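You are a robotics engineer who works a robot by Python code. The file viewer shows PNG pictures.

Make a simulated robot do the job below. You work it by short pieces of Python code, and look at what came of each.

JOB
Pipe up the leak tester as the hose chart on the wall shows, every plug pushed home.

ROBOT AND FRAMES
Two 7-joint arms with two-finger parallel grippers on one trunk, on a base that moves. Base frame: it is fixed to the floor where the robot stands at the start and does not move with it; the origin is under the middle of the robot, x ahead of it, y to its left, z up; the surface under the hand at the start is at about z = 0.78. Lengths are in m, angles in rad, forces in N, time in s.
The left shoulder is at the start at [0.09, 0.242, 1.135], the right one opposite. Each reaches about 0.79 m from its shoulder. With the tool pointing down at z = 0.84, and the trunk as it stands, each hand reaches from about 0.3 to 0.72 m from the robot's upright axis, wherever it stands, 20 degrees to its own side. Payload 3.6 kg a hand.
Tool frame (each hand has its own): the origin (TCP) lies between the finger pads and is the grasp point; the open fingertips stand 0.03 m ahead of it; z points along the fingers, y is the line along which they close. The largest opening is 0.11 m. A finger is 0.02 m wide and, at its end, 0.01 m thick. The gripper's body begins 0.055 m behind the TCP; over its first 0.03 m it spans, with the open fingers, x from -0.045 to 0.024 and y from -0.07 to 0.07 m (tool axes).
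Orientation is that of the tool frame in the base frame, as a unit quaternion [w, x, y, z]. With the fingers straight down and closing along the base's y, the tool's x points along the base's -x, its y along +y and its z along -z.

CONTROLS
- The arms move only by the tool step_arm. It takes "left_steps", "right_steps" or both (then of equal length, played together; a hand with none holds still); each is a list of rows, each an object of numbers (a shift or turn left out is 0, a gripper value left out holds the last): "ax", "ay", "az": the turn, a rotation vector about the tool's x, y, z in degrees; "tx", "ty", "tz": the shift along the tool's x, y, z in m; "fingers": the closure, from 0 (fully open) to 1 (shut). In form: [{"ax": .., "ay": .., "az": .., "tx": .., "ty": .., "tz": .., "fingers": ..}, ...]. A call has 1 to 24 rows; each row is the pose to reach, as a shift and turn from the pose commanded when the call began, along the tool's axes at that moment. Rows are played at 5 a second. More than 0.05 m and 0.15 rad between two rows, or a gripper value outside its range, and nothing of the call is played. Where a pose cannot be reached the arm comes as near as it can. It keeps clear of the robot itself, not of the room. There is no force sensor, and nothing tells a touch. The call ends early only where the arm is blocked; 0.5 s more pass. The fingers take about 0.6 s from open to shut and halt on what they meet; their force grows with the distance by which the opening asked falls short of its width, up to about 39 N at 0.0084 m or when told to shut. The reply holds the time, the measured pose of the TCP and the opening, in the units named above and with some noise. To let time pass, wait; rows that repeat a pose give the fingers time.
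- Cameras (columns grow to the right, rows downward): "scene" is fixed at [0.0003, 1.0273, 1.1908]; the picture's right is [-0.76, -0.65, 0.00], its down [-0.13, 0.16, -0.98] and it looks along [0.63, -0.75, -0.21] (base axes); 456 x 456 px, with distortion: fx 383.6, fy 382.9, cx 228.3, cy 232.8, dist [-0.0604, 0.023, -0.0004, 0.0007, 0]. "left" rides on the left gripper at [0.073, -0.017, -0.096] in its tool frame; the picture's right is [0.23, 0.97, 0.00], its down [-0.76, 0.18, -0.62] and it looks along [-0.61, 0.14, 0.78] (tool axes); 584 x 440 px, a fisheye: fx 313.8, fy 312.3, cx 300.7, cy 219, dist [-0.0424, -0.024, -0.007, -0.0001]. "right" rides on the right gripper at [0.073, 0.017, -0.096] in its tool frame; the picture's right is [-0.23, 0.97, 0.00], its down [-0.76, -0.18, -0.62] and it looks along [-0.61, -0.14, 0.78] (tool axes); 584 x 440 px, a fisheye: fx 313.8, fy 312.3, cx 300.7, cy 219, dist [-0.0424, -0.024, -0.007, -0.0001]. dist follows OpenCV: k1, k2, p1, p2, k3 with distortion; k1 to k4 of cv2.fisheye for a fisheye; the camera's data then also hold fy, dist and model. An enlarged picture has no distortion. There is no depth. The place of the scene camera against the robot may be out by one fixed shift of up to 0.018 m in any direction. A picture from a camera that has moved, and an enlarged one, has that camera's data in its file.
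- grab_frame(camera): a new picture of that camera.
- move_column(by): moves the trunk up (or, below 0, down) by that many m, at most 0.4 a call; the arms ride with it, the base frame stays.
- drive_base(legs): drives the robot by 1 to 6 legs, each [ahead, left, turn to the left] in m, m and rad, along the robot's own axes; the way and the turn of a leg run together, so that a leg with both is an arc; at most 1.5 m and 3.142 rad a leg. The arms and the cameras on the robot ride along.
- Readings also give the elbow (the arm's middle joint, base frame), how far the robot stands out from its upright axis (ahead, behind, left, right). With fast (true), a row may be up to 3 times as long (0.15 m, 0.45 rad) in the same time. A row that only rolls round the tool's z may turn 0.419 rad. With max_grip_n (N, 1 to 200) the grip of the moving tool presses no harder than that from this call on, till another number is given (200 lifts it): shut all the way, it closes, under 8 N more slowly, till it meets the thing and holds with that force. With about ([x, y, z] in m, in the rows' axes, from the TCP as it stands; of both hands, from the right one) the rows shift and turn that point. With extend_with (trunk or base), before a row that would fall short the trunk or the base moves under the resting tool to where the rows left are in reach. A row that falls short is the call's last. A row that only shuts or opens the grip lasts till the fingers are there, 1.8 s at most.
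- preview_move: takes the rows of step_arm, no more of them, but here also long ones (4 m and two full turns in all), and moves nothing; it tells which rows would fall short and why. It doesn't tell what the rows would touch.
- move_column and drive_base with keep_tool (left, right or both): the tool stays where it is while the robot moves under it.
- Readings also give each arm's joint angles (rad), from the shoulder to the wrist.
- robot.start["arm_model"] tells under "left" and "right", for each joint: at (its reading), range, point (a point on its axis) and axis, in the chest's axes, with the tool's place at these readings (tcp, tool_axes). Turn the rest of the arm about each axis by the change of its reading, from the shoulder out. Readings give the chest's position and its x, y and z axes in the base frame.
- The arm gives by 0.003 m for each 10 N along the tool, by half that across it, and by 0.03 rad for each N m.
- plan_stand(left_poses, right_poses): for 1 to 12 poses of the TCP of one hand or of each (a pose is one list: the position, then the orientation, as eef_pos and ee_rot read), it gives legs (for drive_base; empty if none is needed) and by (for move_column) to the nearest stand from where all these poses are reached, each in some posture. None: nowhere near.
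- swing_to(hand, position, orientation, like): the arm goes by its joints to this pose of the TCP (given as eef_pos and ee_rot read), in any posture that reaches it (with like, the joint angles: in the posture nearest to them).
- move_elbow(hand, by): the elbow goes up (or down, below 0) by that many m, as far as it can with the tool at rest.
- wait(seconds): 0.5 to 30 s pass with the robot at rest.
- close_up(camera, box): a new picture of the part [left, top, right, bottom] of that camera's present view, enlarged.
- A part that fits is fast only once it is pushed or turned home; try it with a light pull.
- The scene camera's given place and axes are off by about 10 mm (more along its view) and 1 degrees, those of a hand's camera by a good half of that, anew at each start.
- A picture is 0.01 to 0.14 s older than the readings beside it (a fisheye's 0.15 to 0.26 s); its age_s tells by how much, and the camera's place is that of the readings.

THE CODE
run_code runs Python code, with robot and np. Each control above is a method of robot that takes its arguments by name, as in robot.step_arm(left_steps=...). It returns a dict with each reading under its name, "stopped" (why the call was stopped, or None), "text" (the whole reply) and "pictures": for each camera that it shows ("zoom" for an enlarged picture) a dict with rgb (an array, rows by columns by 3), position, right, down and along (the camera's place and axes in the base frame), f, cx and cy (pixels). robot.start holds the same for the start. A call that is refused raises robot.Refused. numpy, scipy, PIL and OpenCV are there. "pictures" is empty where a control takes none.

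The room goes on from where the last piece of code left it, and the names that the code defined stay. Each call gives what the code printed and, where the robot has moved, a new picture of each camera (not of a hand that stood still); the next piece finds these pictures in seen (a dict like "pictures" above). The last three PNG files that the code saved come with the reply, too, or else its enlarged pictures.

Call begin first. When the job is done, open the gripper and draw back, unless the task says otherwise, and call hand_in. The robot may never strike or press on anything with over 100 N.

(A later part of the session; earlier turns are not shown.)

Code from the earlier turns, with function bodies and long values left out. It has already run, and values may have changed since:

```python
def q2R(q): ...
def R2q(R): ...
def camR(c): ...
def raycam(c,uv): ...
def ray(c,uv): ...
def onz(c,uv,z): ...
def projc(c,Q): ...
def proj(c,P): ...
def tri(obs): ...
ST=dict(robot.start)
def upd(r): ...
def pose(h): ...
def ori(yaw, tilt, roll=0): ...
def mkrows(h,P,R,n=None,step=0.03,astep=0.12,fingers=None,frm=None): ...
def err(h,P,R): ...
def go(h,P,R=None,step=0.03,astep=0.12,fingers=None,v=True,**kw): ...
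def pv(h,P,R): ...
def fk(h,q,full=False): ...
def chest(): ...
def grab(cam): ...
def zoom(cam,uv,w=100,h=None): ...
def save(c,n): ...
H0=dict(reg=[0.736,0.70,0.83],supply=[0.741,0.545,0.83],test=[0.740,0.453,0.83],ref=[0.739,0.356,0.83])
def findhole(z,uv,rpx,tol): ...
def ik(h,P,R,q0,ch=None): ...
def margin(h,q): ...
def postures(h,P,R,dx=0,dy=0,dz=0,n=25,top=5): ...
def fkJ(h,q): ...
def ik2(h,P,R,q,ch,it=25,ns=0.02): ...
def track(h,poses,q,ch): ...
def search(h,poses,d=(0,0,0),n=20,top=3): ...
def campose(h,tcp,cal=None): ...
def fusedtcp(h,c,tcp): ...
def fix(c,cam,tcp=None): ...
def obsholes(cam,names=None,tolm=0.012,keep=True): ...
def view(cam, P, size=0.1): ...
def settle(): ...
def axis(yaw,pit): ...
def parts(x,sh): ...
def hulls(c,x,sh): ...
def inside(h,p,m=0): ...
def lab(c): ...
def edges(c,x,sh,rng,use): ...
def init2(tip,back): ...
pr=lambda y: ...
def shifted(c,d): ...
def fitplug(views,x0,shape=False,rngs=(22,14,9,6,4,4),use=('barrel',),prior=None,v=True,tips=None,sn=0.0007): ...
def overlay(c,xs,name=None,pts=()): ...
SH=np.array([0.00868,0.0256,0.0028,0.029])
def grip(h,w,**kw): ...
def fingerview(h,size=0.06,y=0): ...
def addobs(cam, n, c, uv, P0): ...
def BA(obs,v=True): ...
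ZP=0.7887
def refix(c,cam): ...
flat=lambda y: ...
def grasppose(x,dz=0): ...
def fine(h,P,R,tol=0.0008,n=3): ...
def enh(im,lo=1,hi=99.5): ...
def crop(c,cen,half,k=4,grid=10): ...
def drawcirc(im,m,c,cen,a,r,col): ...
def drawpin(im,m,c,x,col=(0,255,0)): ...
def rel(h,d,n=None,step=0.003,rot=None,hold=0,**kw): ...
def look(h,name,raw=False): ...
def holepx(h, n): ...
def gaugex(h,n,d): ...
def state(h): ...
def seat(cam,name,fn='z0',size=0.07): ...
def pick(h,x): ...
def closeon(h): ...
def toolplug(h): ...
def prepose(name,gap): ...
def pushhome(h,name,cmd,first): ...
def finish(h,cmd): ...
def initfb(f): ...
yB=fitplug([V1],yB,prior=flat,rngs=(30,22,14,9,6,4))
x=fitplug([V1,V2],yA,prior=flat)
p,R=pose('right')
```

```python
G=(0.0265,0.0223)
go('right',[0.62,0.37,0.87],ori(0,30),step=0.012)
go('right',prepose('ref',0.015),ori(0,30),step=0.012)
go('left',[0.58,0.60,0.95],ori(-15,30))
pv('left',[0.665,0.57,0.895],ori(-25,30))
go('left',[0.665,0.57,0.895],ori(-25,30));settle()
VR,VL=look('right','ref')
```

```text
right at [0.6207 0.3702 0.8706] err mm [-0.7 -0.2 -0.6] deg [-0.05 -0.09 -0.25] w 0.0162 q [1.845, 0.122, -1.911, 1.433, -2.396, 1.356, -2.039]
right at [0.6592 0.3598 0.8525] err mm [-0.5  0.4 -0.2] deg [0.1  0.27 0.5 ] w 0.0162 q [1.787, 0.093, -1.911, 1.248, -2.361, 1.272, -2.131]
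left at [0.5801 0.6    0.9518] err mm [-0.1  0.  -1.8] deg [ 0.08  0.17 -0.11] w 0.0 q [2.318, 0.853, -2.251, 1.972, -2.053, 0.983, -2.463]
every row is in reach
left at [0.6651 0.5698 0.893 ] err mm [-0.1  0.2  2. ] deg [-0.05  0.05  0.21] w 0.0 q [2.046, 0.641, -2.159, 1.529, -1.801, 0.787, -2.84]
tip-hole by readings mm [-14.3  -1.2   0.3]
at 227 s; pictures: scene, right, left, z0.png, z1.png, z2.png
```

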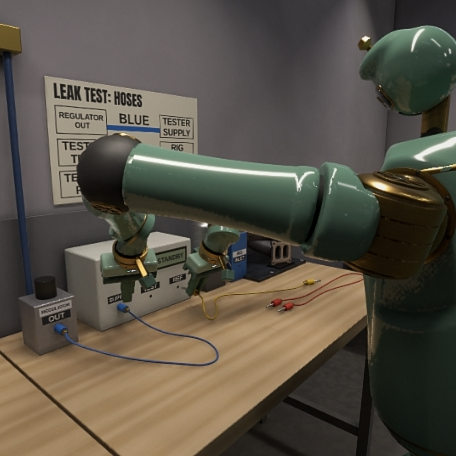

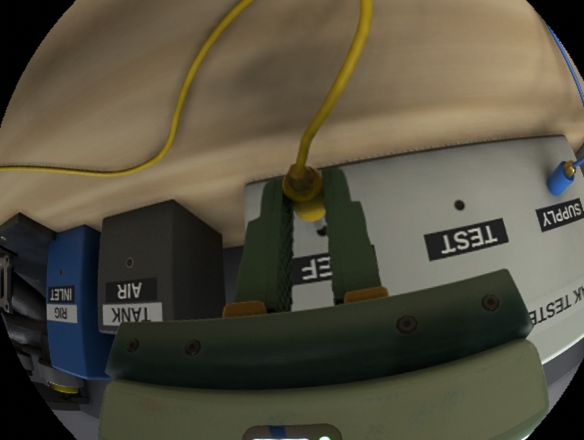

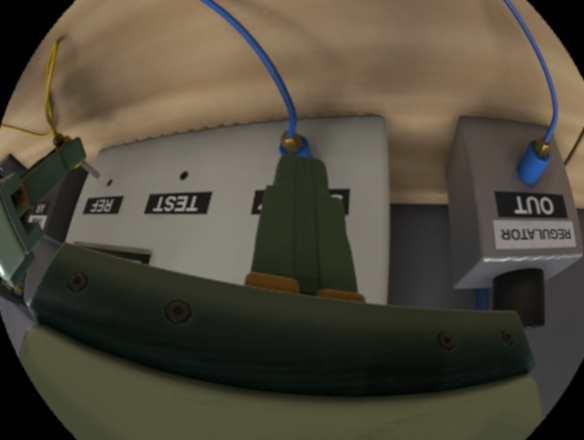

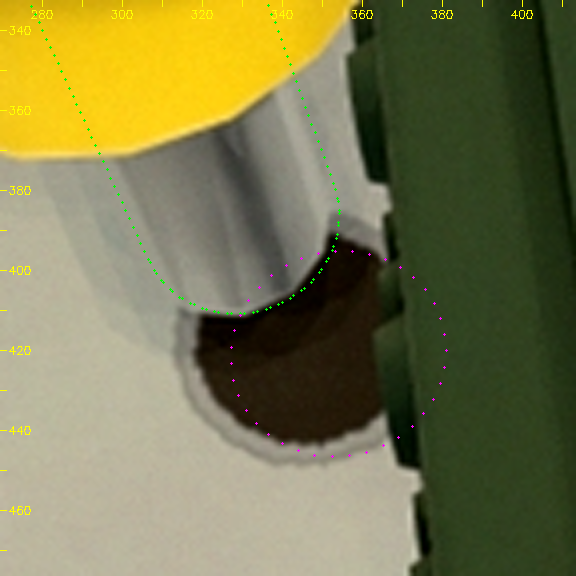

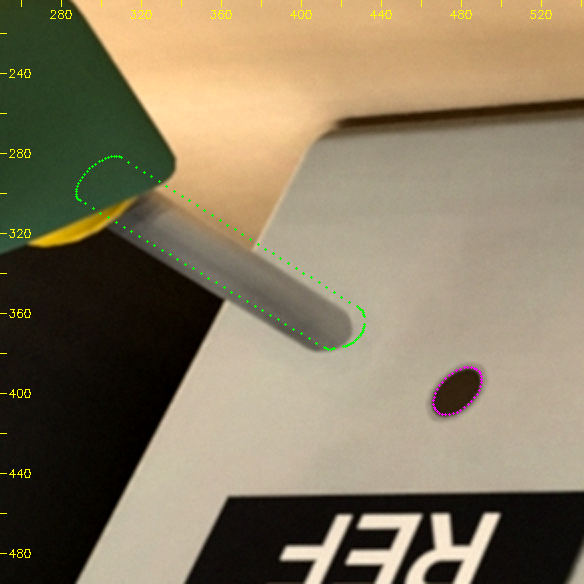

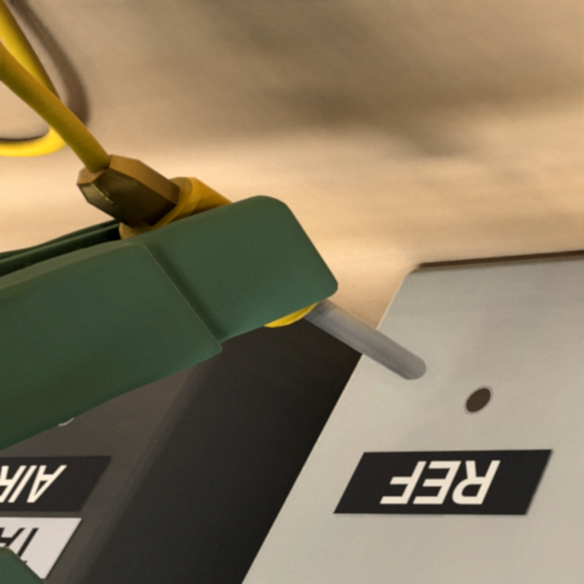

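```python
def solveoff(h,name,A,B,dA,dB):
    x=toolplug(h);tip=x[:3]+SH[3]*axis(*x[3:]);J=[];b=[]
    for c,d in((A,dA),(B,dB)):
        J.append(np.array([(proj(c,tip+0.001*e)-proj(c,tip)) for e in np.eye(3)]).T);b+=list(d)
    J=np.vstack(J);dl=np.linalg.lstsq(J,np.array(b,float),rcond=None)[0]
    off=(tip-H0[name])*1000+dl;print('tip-hole mm',off.round(2),'resid px',(J@dl-b).round(1));return off/1000
off=solveoff('right','ref',VR,VL,(8.5,3),(-6,3))
rel('right',[-off[0]-0.0035,-off[1],-off[2]]);settle()
VR,VL=look('right','ref')
```

```text
tip-hole mm [-16.03  -0.04   1.74] resid px [-0.   1.2  0.6 -2.3]
right moved [12.4  1.7 -0.8] at [0.6717 0.3611 0.8515] w 0.0162
tip-hole by readings mm [-2.3  0.6 -0.6]
at 229 s; pictures: scene, right, z0.png, z1.png, z2.png
```

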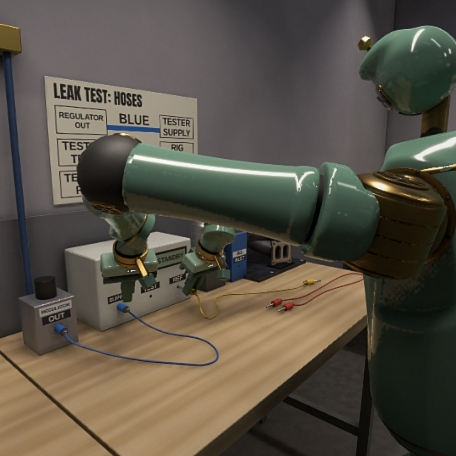

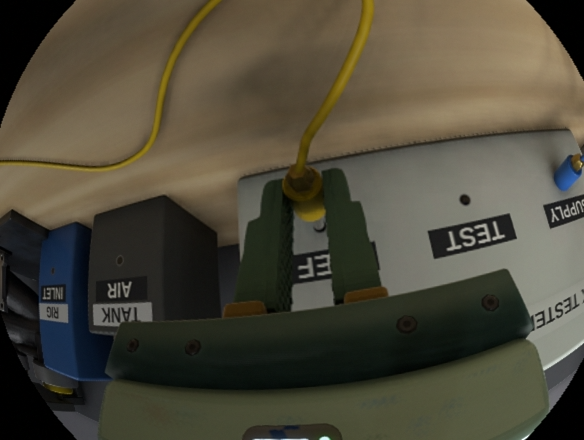

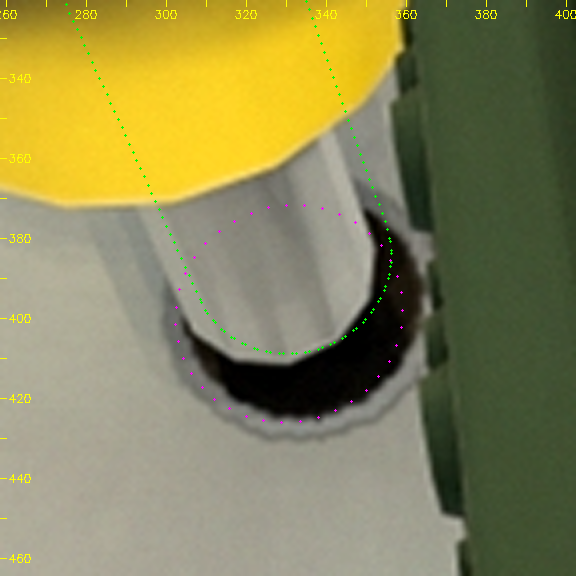

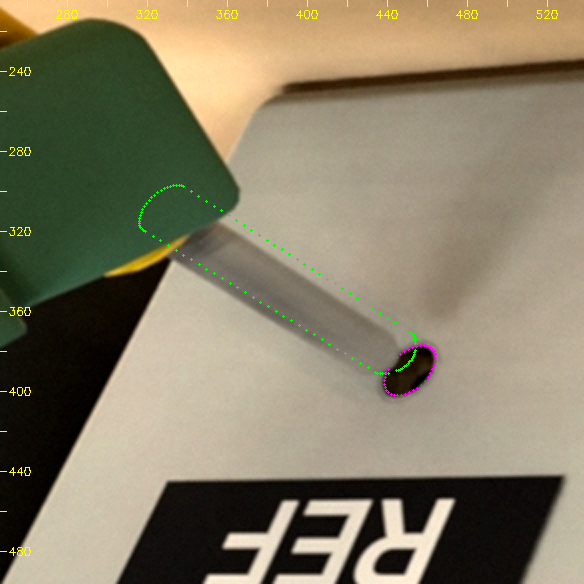

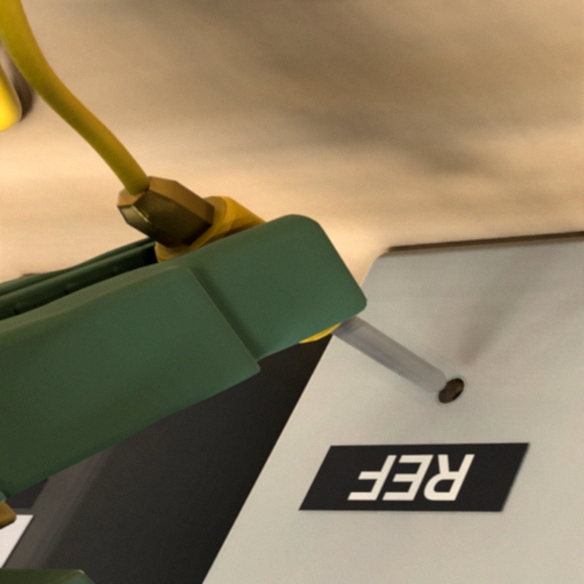

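```python
off=solveoff('right','ref',VR,VL,(-5.5,3.5),(-6,3))
rel('right',[0.002,-off[1],-off[2]]);settle();x0=pose('right')[0][0]
rel('right',[0.018,0,0],step=0.002);settle();CMD=x0+0.018
VR,VL=look('right','ref')
```

```text
tip-hole mm [-2.88 -0.07  0.13] resid px [-0.   1.   0.4 -1.9]
right moved [ 2.2 -1.2  0. ] at [0.6735 0.36   0.8514] w 0.0162
right moved [17.   0.5  0.7] at [0.6903 0.3607 0.852 ] w 0.0162
tip-hole by readings mm [16.6  0.2 -0.2]
at 233 s; pictures: scene, right, z0.png, z1.png, z2.png
```

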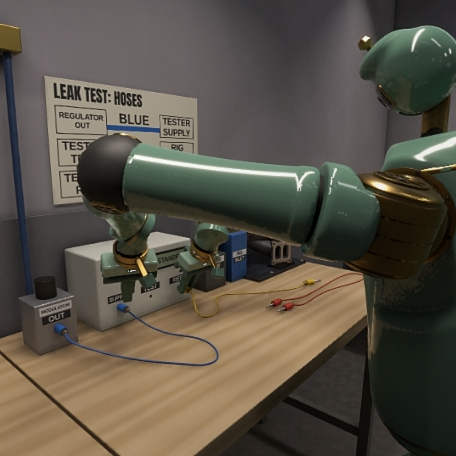

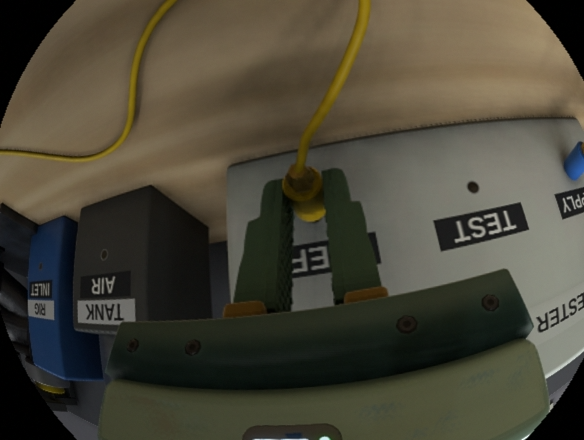

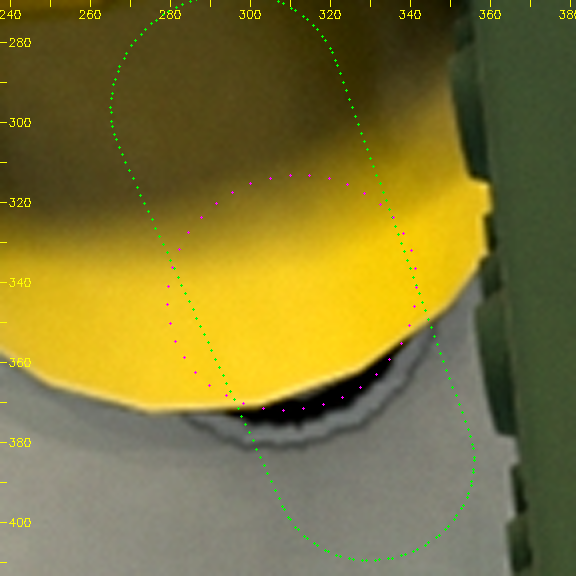

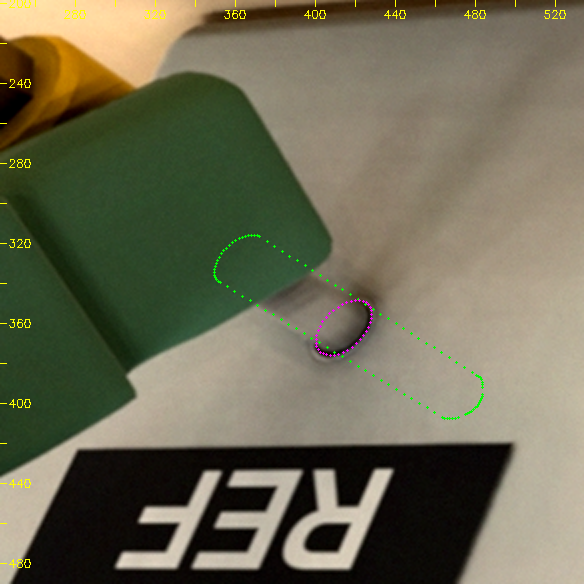

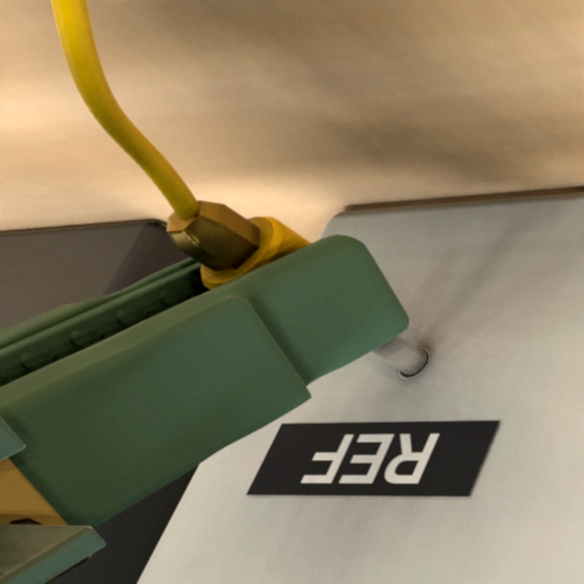

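```python
def pushhome(h,name,cmd,first):
    goal=H0[name][0]-G[0]; ns=0
    rel(h,[first,0,0],step=0.002);cmd+=first;settle()
    for i in range(12):
        a=pose(h)[0][0]
        if cmd-a>0.0085: print('cap reached');break
        rel(h,[0.002,0,0],step=0.001);cmd+=0.002;settle();b=pose(h)[0][0]
        print('   lag mm',round((cmd-b)*1000,1),'to go',round((goal-b)*1000,1))
        ns=ns+1 if(b-a<0.0004 and goal-b<0.003) else 0
        if ns>=2: print('stalled');break
    state(h);return cmd
CMD=pushhome('right','ref',CMD,0.012)
VR,VL=look('right','ref')
```

```text
right moved [ 7.8  0.3 -0.1] at [0.6981 0.3611 0.8519] w 0.0162
right moved [ 3.3 -1.1  0.9] at [0.7016 0.36   0.8527] w 0.0162
   lag mm 3.6 to go 2.0
right moved [ 1.4  1.2 -1.1] at [0.7031 0.3612 0.8516] w 0.0162
   lag mm 4.1 to go 0.5
right moved [ 1.8 -0.1 -0.2] at [0.705  0.3611 0.8514] w 0.0162
   lag mm 4.3 to go -1.3
right moved [0.1 0.  0.1] at [0.7051 0.3611 0.8515] w 0.0162
   lag mm 6.2 to go -1.4
right moved [0.1 0.  0. ] at [0.7052 0.3611 0.8516] w 0.0162
   lag mm 8.1 to go -1.5
stalled
    [0.7052 0.3611 0.8517] fk [0.7027 0.3618 0.8526] [-0.1   0.68 -0.5 ] chest [0.0842 0.3698 1.1189] [0.0069, 0.3702, 0.003]
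tip-hole by readings mm [31.2  0.4 -1.3]
at 241 s; pictures: scene, right, z0.png, z1.png, z2.png
```

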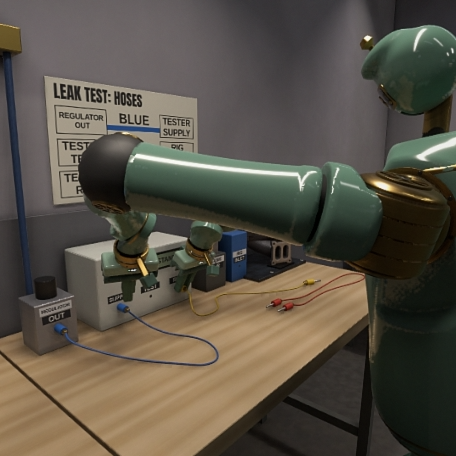

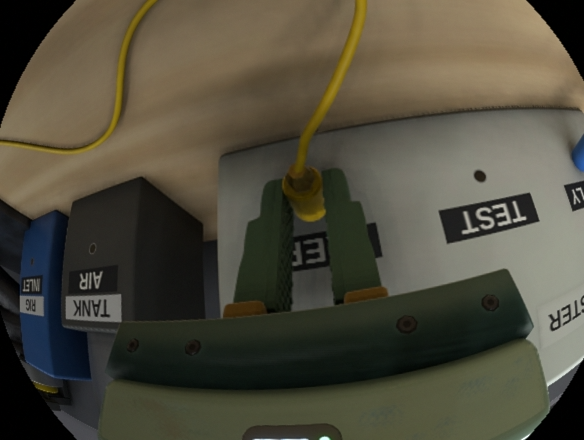

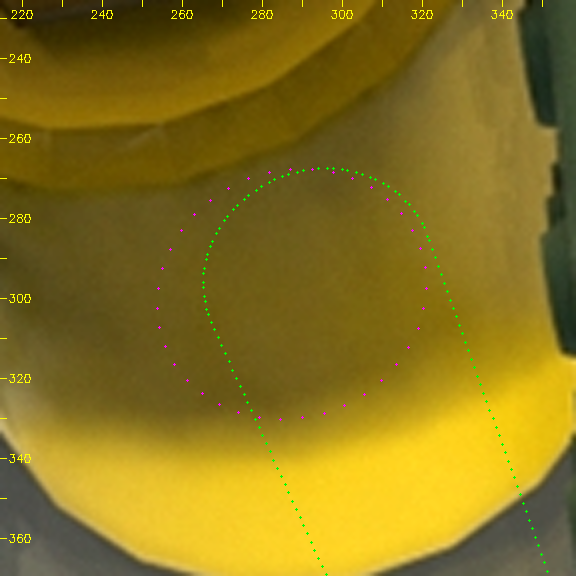

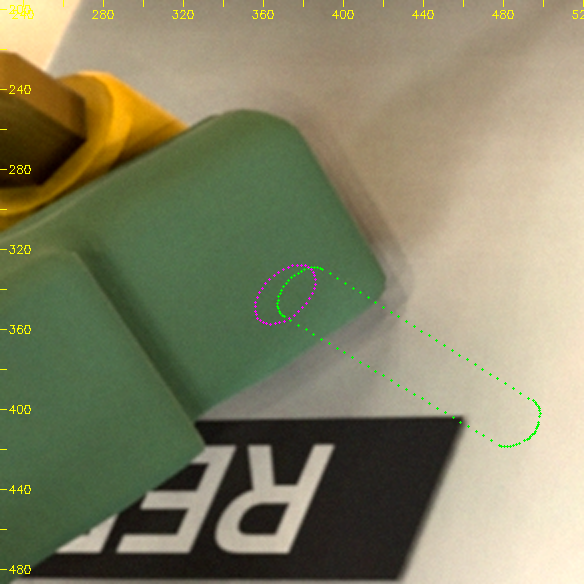

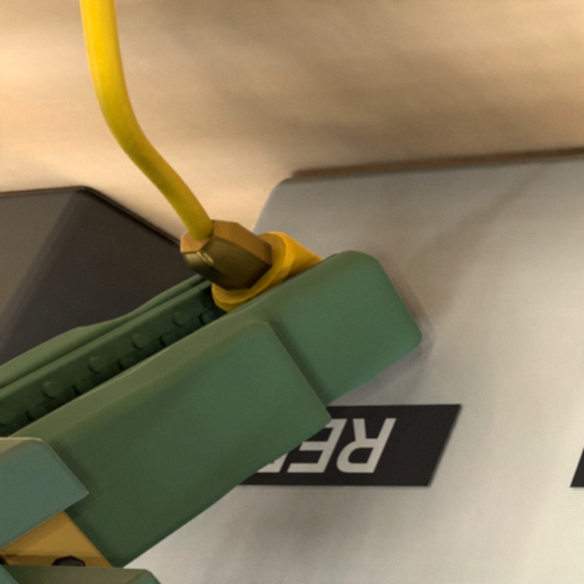

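```python
def finish(h,cmd,extra=0.0):
    a=pose(h)[0][0]
    rel(h,[a-0.002-extra-cmd,0,0],step=0.0015);settle();b=pose(h)[0][0];print('after light pull moved mm',round((b-a)*1000,2));state(h)
    if b-a<-0.0025: print('NOT HOLDING');return False
    rel(h,[0.001,0,0]);grip(h,0.028);settle();state(h)
    rel(h,[-0.012,0,0.035],step=0.006);settle();return True
finish('right',CMD,0.001);c,x=seat('left','ref');overlay(c,[x],'z1');save(zoom('scene',(250,285),170),'z2')
```

```text
right moved [-2.  -0.6  0.4] at [0.7032 0.3605 0.8521] w 0.0162
after light pull moved mm -2.0
    [0.7032 0.3605 0.8521] fk [0.7042 0.3614 0.8533] [ 0.03 -0.6  -0.11] chest [0.0896 0.3699 1.12  ] [0.007, 0.3702, 0.003]
right moved [0.  0.  0.1] at [0.7032 0.3605 0.8522] w 0.0162
    [0.702  0.3601 0.8503] fk [0.7017 0.3603 0.8513] [-0.08 -0.49 -0.14] chest [0.088  0.3691 1.1194] [0.007, 0.3702, 0.003]
right moved [-10.8   0.6  37. ] at [0.6912 0.3607 0.8873] w 0.028
front [0.7317 0.3601 0.8299] yaw,pitch [6.27 3.97] +- [2.54 1.2 ] tip [0.7615 0.3634 0.832 ]  n [77] med px 0.06 shift mm [-0.   1.   1.1]
ref gap mm -1.5
at 248 s; pictures: scene, right, z0.png, z1.png, z2.png
```

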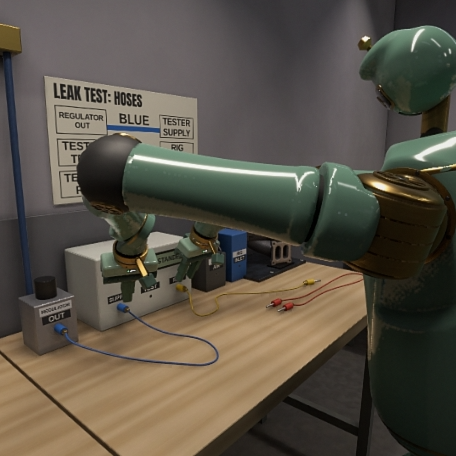

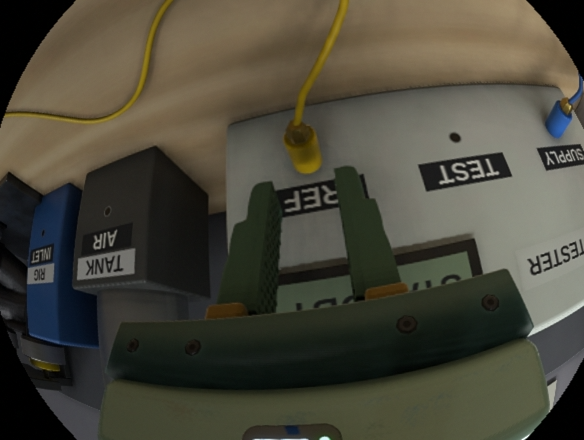

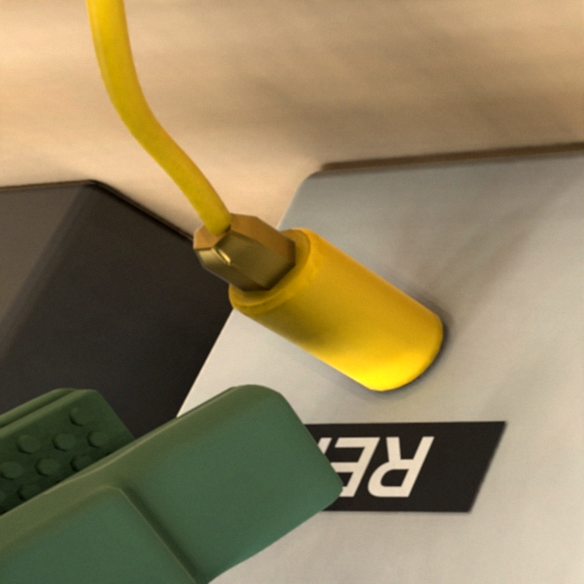

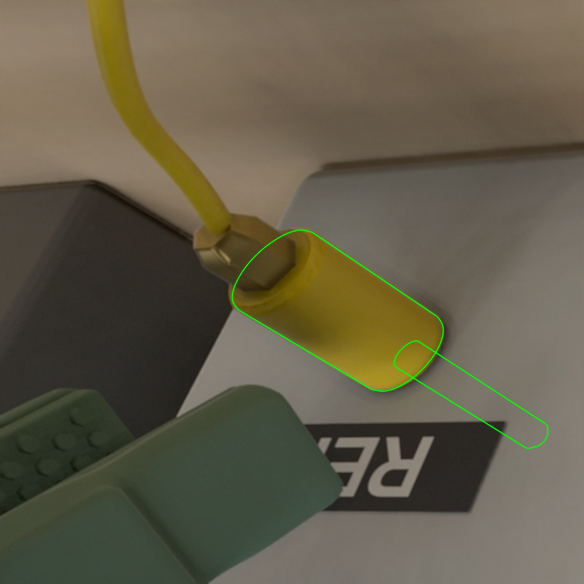

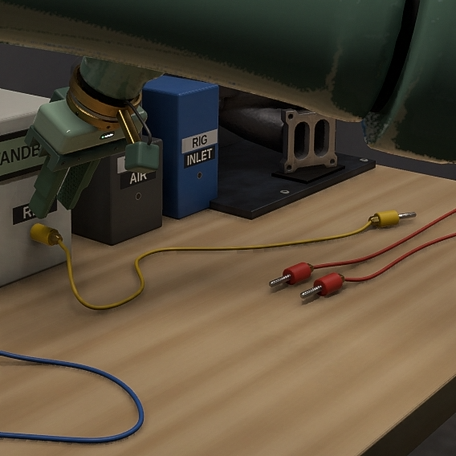

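```python
go('left',[0.58,0.60,0.96],ori(-10,30))
go('right',[0.62,0.30,0.94],ori(0,30));go('right',[0.57,0.05,0.93],ori(-70,25))
P,R=grasppose(yB,0.08);go('right',P,R);settle()
V1=view('right',yB[:3],0.14);overlay(V1,[yB],'z0');
```

```text
left at [0.58   0.6    0.9605] err mm [ 0.   0.  -0.5] deg [-0.23 -0.32  0.04] w 0.0 q [2.292, 0.859, -2.178, 1.976, -2.107, 1.098, -2.414]
right at [0.6202 0.3009 0.9398] err mm [-0.2 -0.9  0.2] deg [-0.14  0.13  0.08] w 0.028 q [2.002, 0.353, -1.89, 1.646, -2.318, 1.398, -2.128]
right at [0.5681 0.0491 0.9307] err mm [ 1.9  0.9 -0.7] deg [ 0.11 -0.4   0.08] w 0.028 q [2.098, 0.768, -2.039, 1.728, -2.346, 1.864, -1.574]
right at [ 0.5624 -0.0262  0.8921] err mm [ 0.8 -0.5 -0.4] deg [-0.    0.13  0.47] w 0.028 q [1.976, 0.721, -2.086, 1.351, -2.306, 2.065, -1.222]
at 256 s; pictures: scene, right, left, z0.png
```

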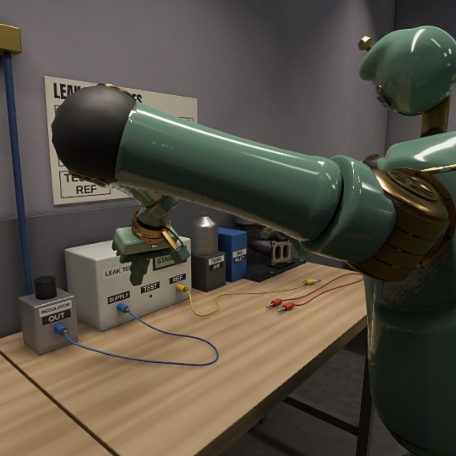

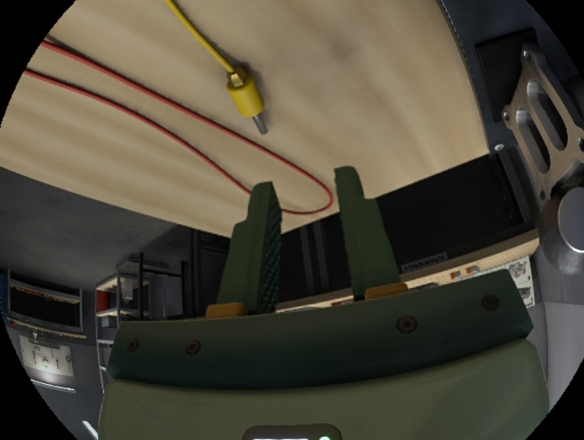

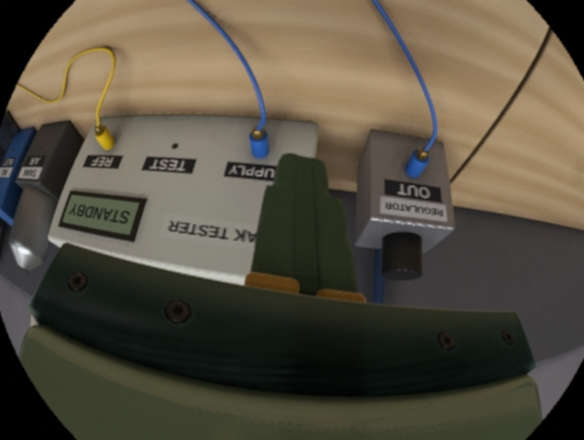

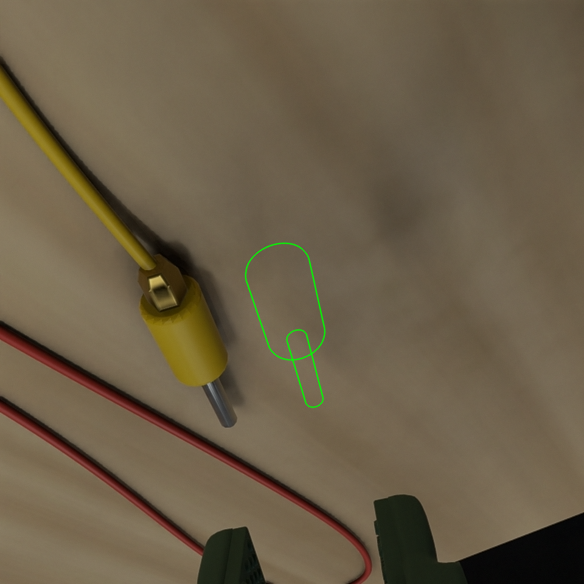

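```python
def initpx(c,tip,back):
    t,b=onz(c,[tip,back],ZP); a=(t-b)/np.linalg.norm(t-b); return np.r_[t-SH[3]*a,np.arctan2(a[1],a[0]),0]
yB=fitplug([V1],initpx(V1,(229,421),(149,266)),prior=flat);overlay(V1,[yB],'z0')
a=axis(yB[3],0);n=np.cross([0,0,1],a)
for p in onz(V1,[(0,329),(100,386),(200,445),(300,505)],0.782): print((p-yB[:3])@a,(p-yB[:3])@n)
P,R=grasppose(yB,0.05);go('right',P,R);settle()
V2=view('right',yB[:3],0.10);yB=fitplug([V1,V2],yB,prior=flat);overlay(V2,[yB],'z1');
```

```text
front [ 0.5228 -0.0387  0.7886] yaw,pitch [-116.01    0.02] +- [0.74 0.29] tip [ 0.5096 -0.0656  0.7886]  n [37] med px 0.49 shift mm [0.  0.  0.6]
-0.02511830186104041 -0.05213976716084968
0.0051580262085621975 -0.03663414235233593
0.04628375078411148 -0.016594555711915177
0.1045518974101825 0.01119874428408165
right at [ 0.535  -0.0159  0.862 ] err mm [-0.4  1.5 -0.3] deg [-0.31  0.03  0.05] w 0.028 q [1.923, 0.773, -2.072, 1.492, -2.327, 2.028, -1.094]
front [ 0.5231 -0.0393  0.7885] yaw,pitch [-116.28    0.04] +- [0.27 0.28] tip [ 0.5098 -0.0662  0.7885]  n [37, 58] med px 0.39 shift mm [ 0.5 -0.5  0.6 -0.5  0.5  0.5]
at 258 s; pictures: scene, right, z0.png, z1.png
```

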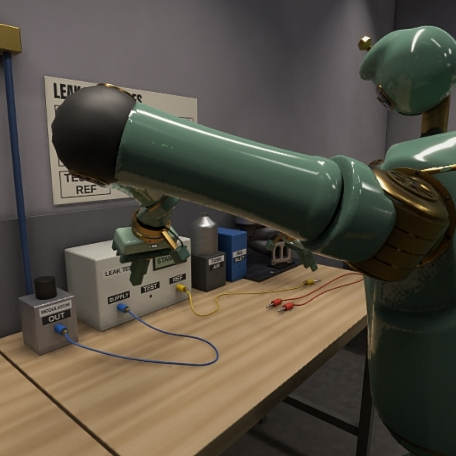

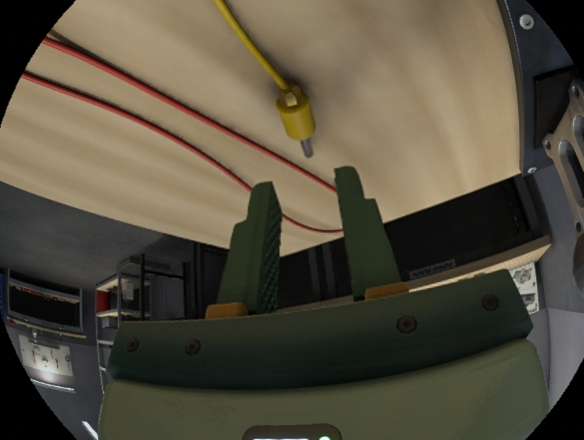

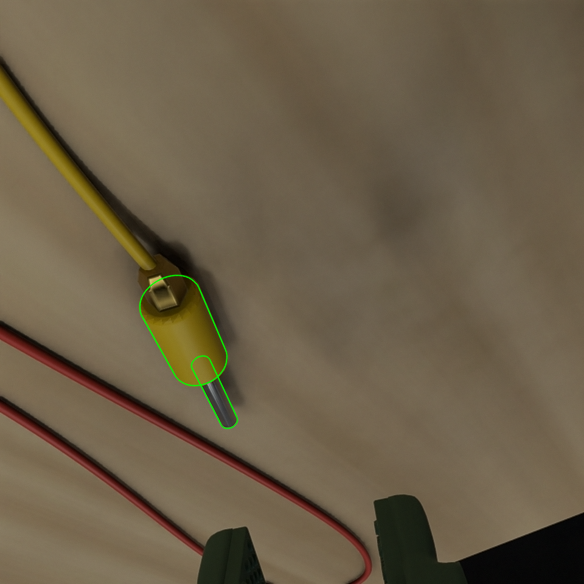

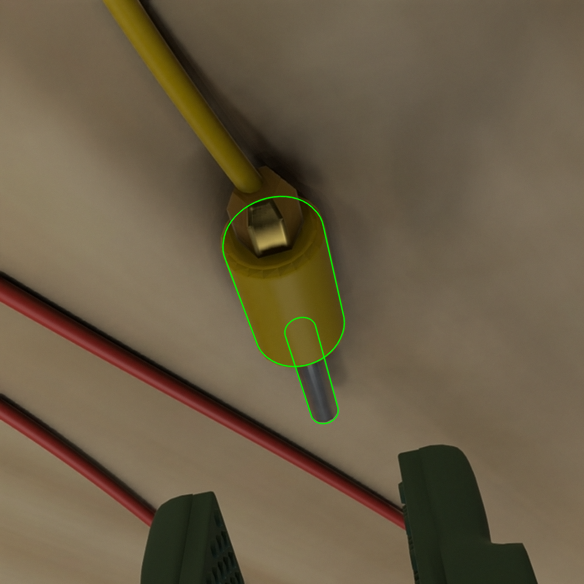

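```python
BACK=0.0275
yB,G=pick('right',yB);closeon('right')
if 0.014<ST['right_width']<0.019:
    p,R=pose('right');go('right',p+[0.003,0.006,0.05],R,step=0.012)
    go('right',[0.57,0.06,0.92],ori(-60,30),step=0.015,astep=0.08)
    go('right',[0.61,0.17,0.93],ori(0,30),step=0.015,astep=0.08);settle()
    save(zoom('scene',(250,285),170),'z2')
```

```text
right at [ 0.5349 -0.0139  0.8337] err mm [ 0.4 -0.7  0. ] deg [ 0.18 -0.06 -0.15] w 0.028 q [1.852, 0.749, -2.061, 1.45, -2.332, 1.974, -1.052]
front [ 0.5227 -0.0389  0.7888] yaw,pitch [-116.18    0.  ] +- [0.2  0.28] tip [ 0.5094 -0.0658  0.7888]  n [72] med px 0.05 shift mm [ 0.  -0.  -0.5]
right at [ 0.5356 -0.0146  0.8172] err mm [-0.8  0.4  0.5] deg [ 0.19 -0.08 -0.1 ] w 0.028 q [1.81, 0.74, -2.054, 1.426, -2.334, 1.941, -1.035]
right at [ 0.5348 -0.0135  0.8114] err mm [ 0.  -0.7  0.3] deg [-0.14  0.3   0.07] w 0.028 q [1.794, 0.744, -2.047, 1.426, -2.335, 1.923, -1.021]
front [ 0.5234 -0.0382  0.7888] yaw,pitch [-116.23    0.03] +- [0.2  0.28] tip [ 0.5102 -0.0652  0.7888]  n [67] med px 0.01 shift mm [-0.  -0.  -0.6]
front ahead of TCP 0.02700678256469656 side 0.0004889617103259352 below 0.022213711686245863
width 0.0161
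right at [ 0.538  -0.0074  0.8599] err mm [-0.3 -0.2  1.5] deg [0. 0. 0.] w 0.0161 q [1.895, 0.756, -2.04, 1.477, -2.347, 2.046, -1.091]
right at [0.5694 0.0607 0.9207] err mm [ 0.6 -0.7 -0.7] deg [ 0.03 -0.02  0.15] w 0.0165 q [2.096, 0.747, -2.089, 1.806, -2.438, 1.791, -1.576]
right at [0.6102 0.1698 0.9302] err mm [-0.2  0.2 -0.2] deg [-0.22  0.02 -0.06] w 0.0163 q [2.051, 0.717, -1.991, 1.834, -2.302, 1.255, -2.232]
at 273 s; pictures: scene, right, z0.png, z1.png, z2.png
```

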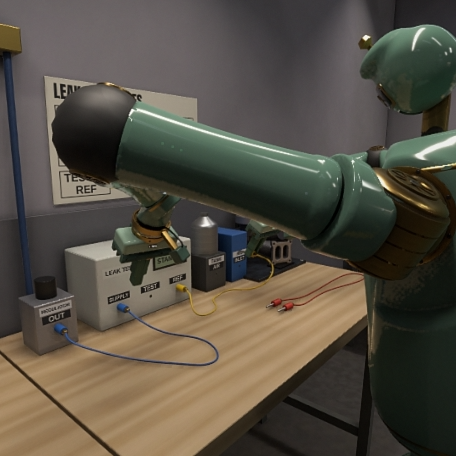

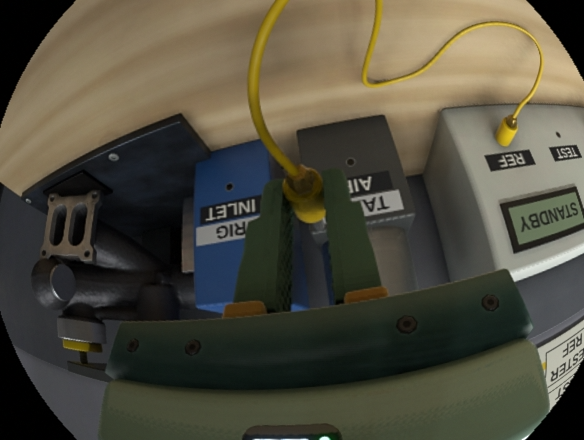

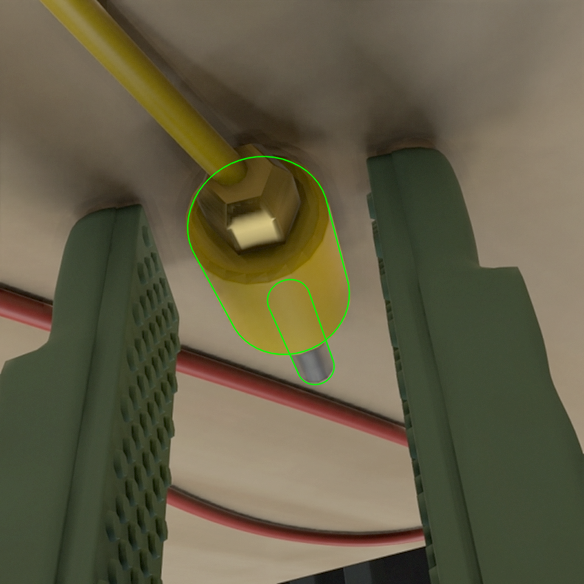

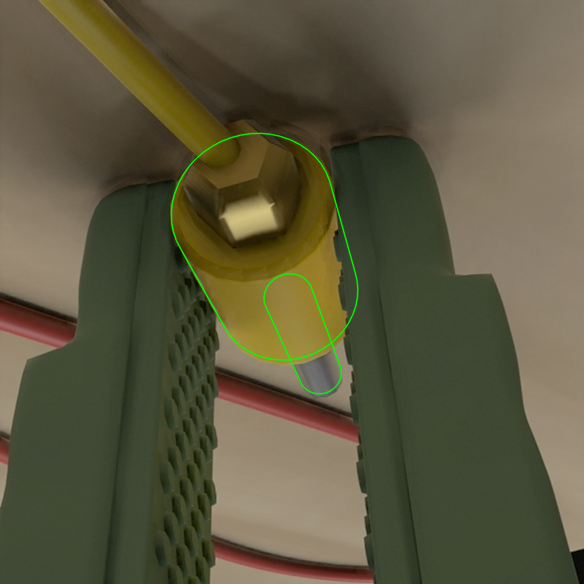

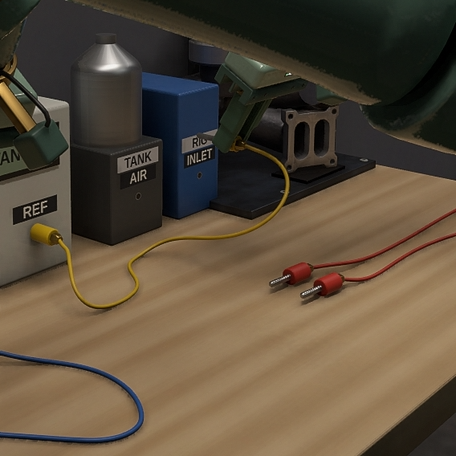

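```python
G=(0.0272,0.0222)
go('right',[0.652,0.20,0.91],ori(0,30),step=0.012)
go('right',prepose('tank',0.015),ori(0,30),step=0.012)
go('left',[0.60,0.45,0.95],ori(-20,30))
pv('left',[0.665,0.41,0.90],ori(-28,30))
go('left',[0.665,0.41,0.90],ori(-28,30));settle()
VR,VL=look('right','tank')
```

```text
right at [0.6527 0.1996 0.9096] err mm [-0.7  0.4  0.4] deg [ 0.36 -0.09 -0.02] w 0.0163 q [1.969, 0.557, -1.97, 1.606, -2.265, 1.21, -2.265]
right at [0.6578 0.2004 0.8513] err mm [ 0.3 -0.1  1. ] deg [-0.47 -0.09 -0.01] w 0.0163 q [1.845, 0.529, -1.984, 1.534, -2.334, 1.108, -2.196]
left at [0.6007 0.4496 0.9495] err mm [-0.7  0.4  0.5] deg [ 0.31  0.33 -0.01] w 0.0 q [2.161, 0.457, -2.059, 1.785, -2.08, 1.052, -2.323]
every row is in reach
left at [0.6652 0.4102 0.9005] err mm [-0.2 -0.2 -0.5] deg [-0.19 -0.22 -0.23] w 0.0 q [1.965, 0.278, -2.023, 1.37, -1.906, 0.925, -2.67]
tip-hole by readings mm [-15.3   0.5  -0.7]
at 280 s; pictures: scene, right, left, z0.png, z1.png, z2.png
```

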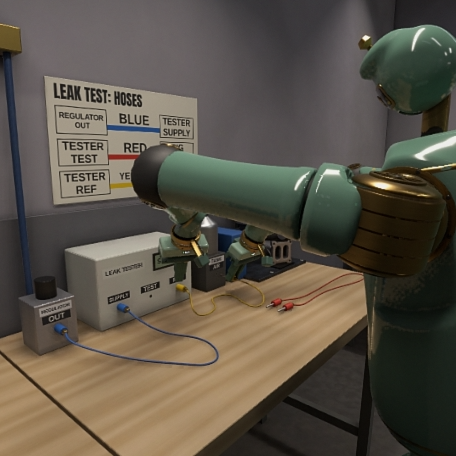

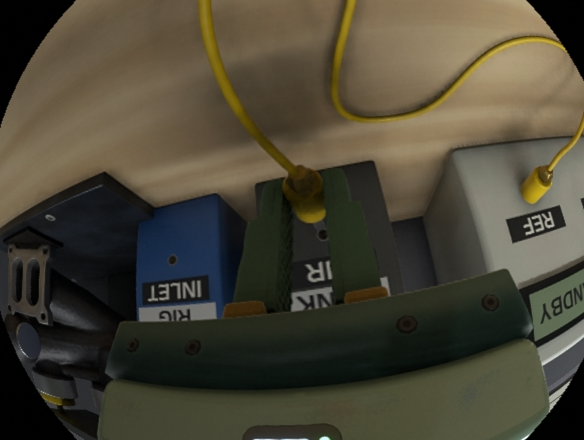

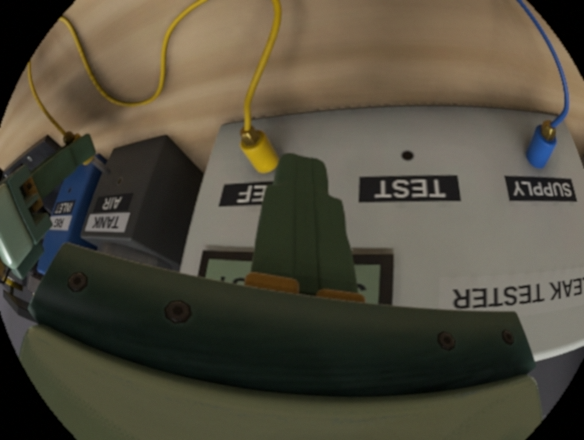

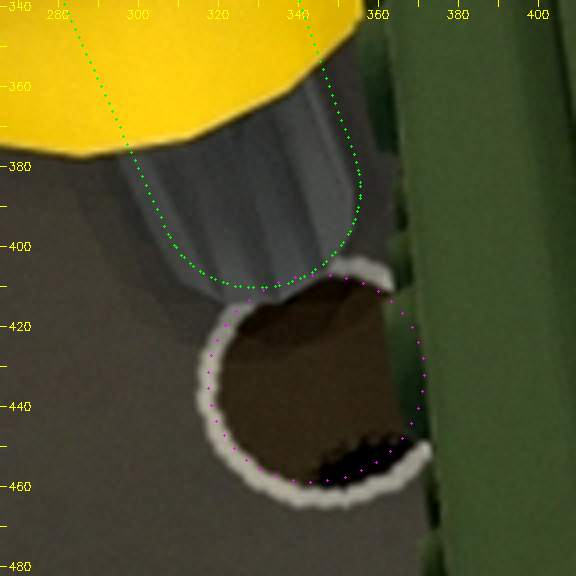

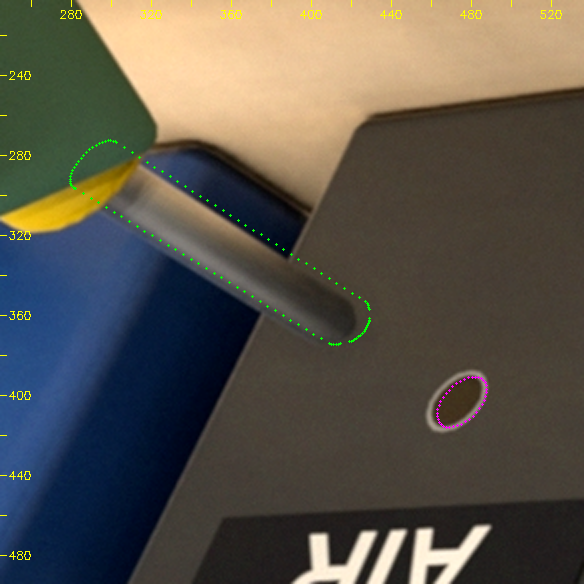

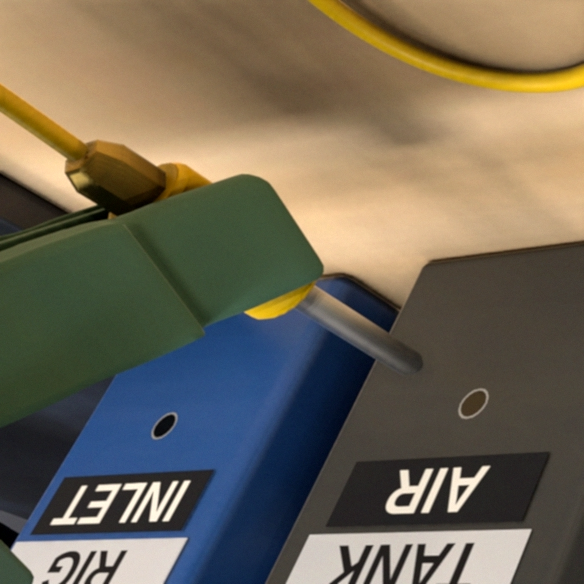

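```python
off=solveoff('right','tank',VR,VL,(-4.5,3),(-3.5,2))
rel('right',[-off[0]-0.003,-off[1],-off[2]]);settle()
VR,VL=look('right','tank')
```

```text
tip-hole mm [-15.47  -0.14  -0.25] resid px [-0.   0.4  0.2 -0.8]
right moved [12.7 -0.4  0. ] at [0.6705 0.2002 0.8517] w 0.0163
tip-hole by readings mm [-2.7  0.3 -0.7]
at 282 s; pictures: scene, right, z0.png, z1.png, z2.png
```

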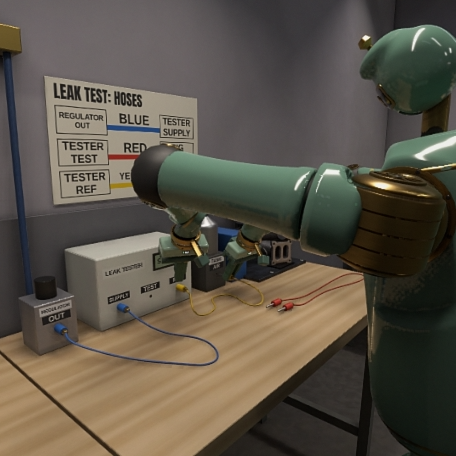

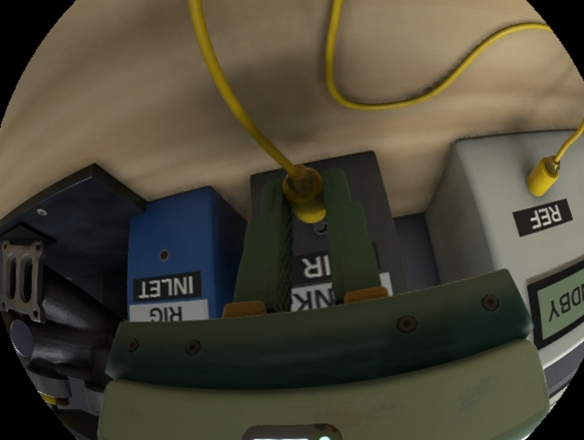

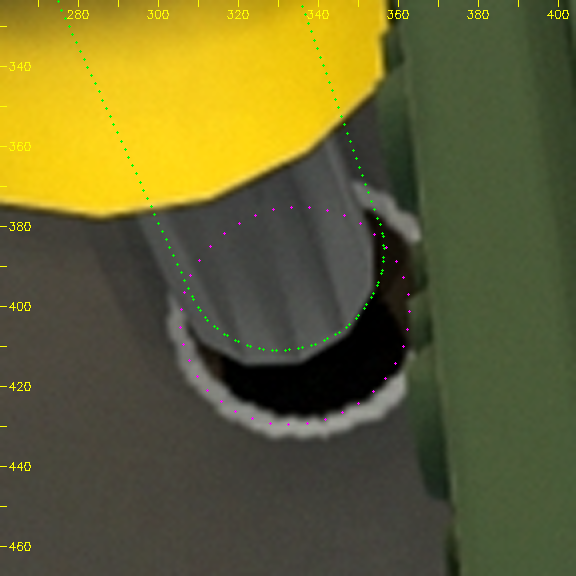

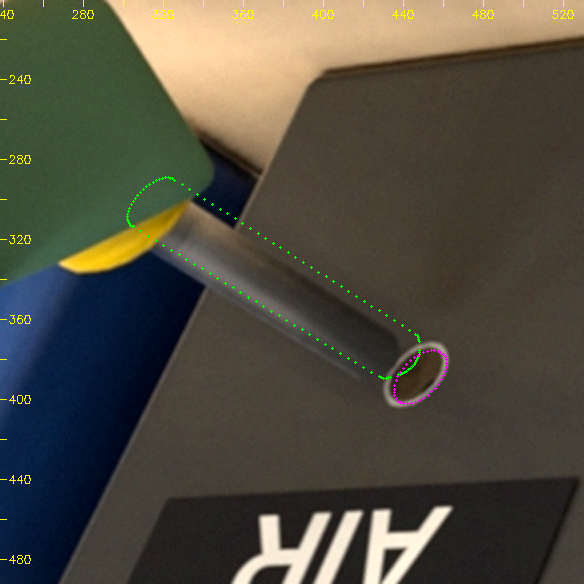

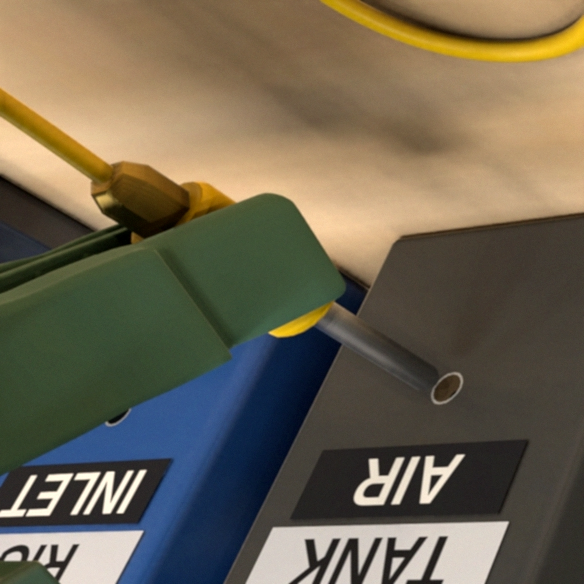

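```python
off=solveoff('right','tank',VR,VL,(-5,5),(-5,3))
rel('right',[0.002,-off[1],-off[2]]);settle();x0=pose('right')[0][0]
rel('right',[0.018,0,0],step=0.002);settle();CMD=x0+0.018
VR,VL=look('right','tank')
```

```text
tip-hole mm [-3.03 -0.43  0.07] resid px [-0.   0.5  0.2 -0.9]
right moved [ 2.2  0.3 -0.9] at [0.6726 0.2007 0.8508] w 0.0163
right moved [18.   0.5  0.6] at [0.6897 0.2004 0.8524] w 0.0163
tip-hole by readings mm [16.5 -0.  -0.2]
at 286 s; pictures: scene, right, z0.png, z1.png, z2.png
```

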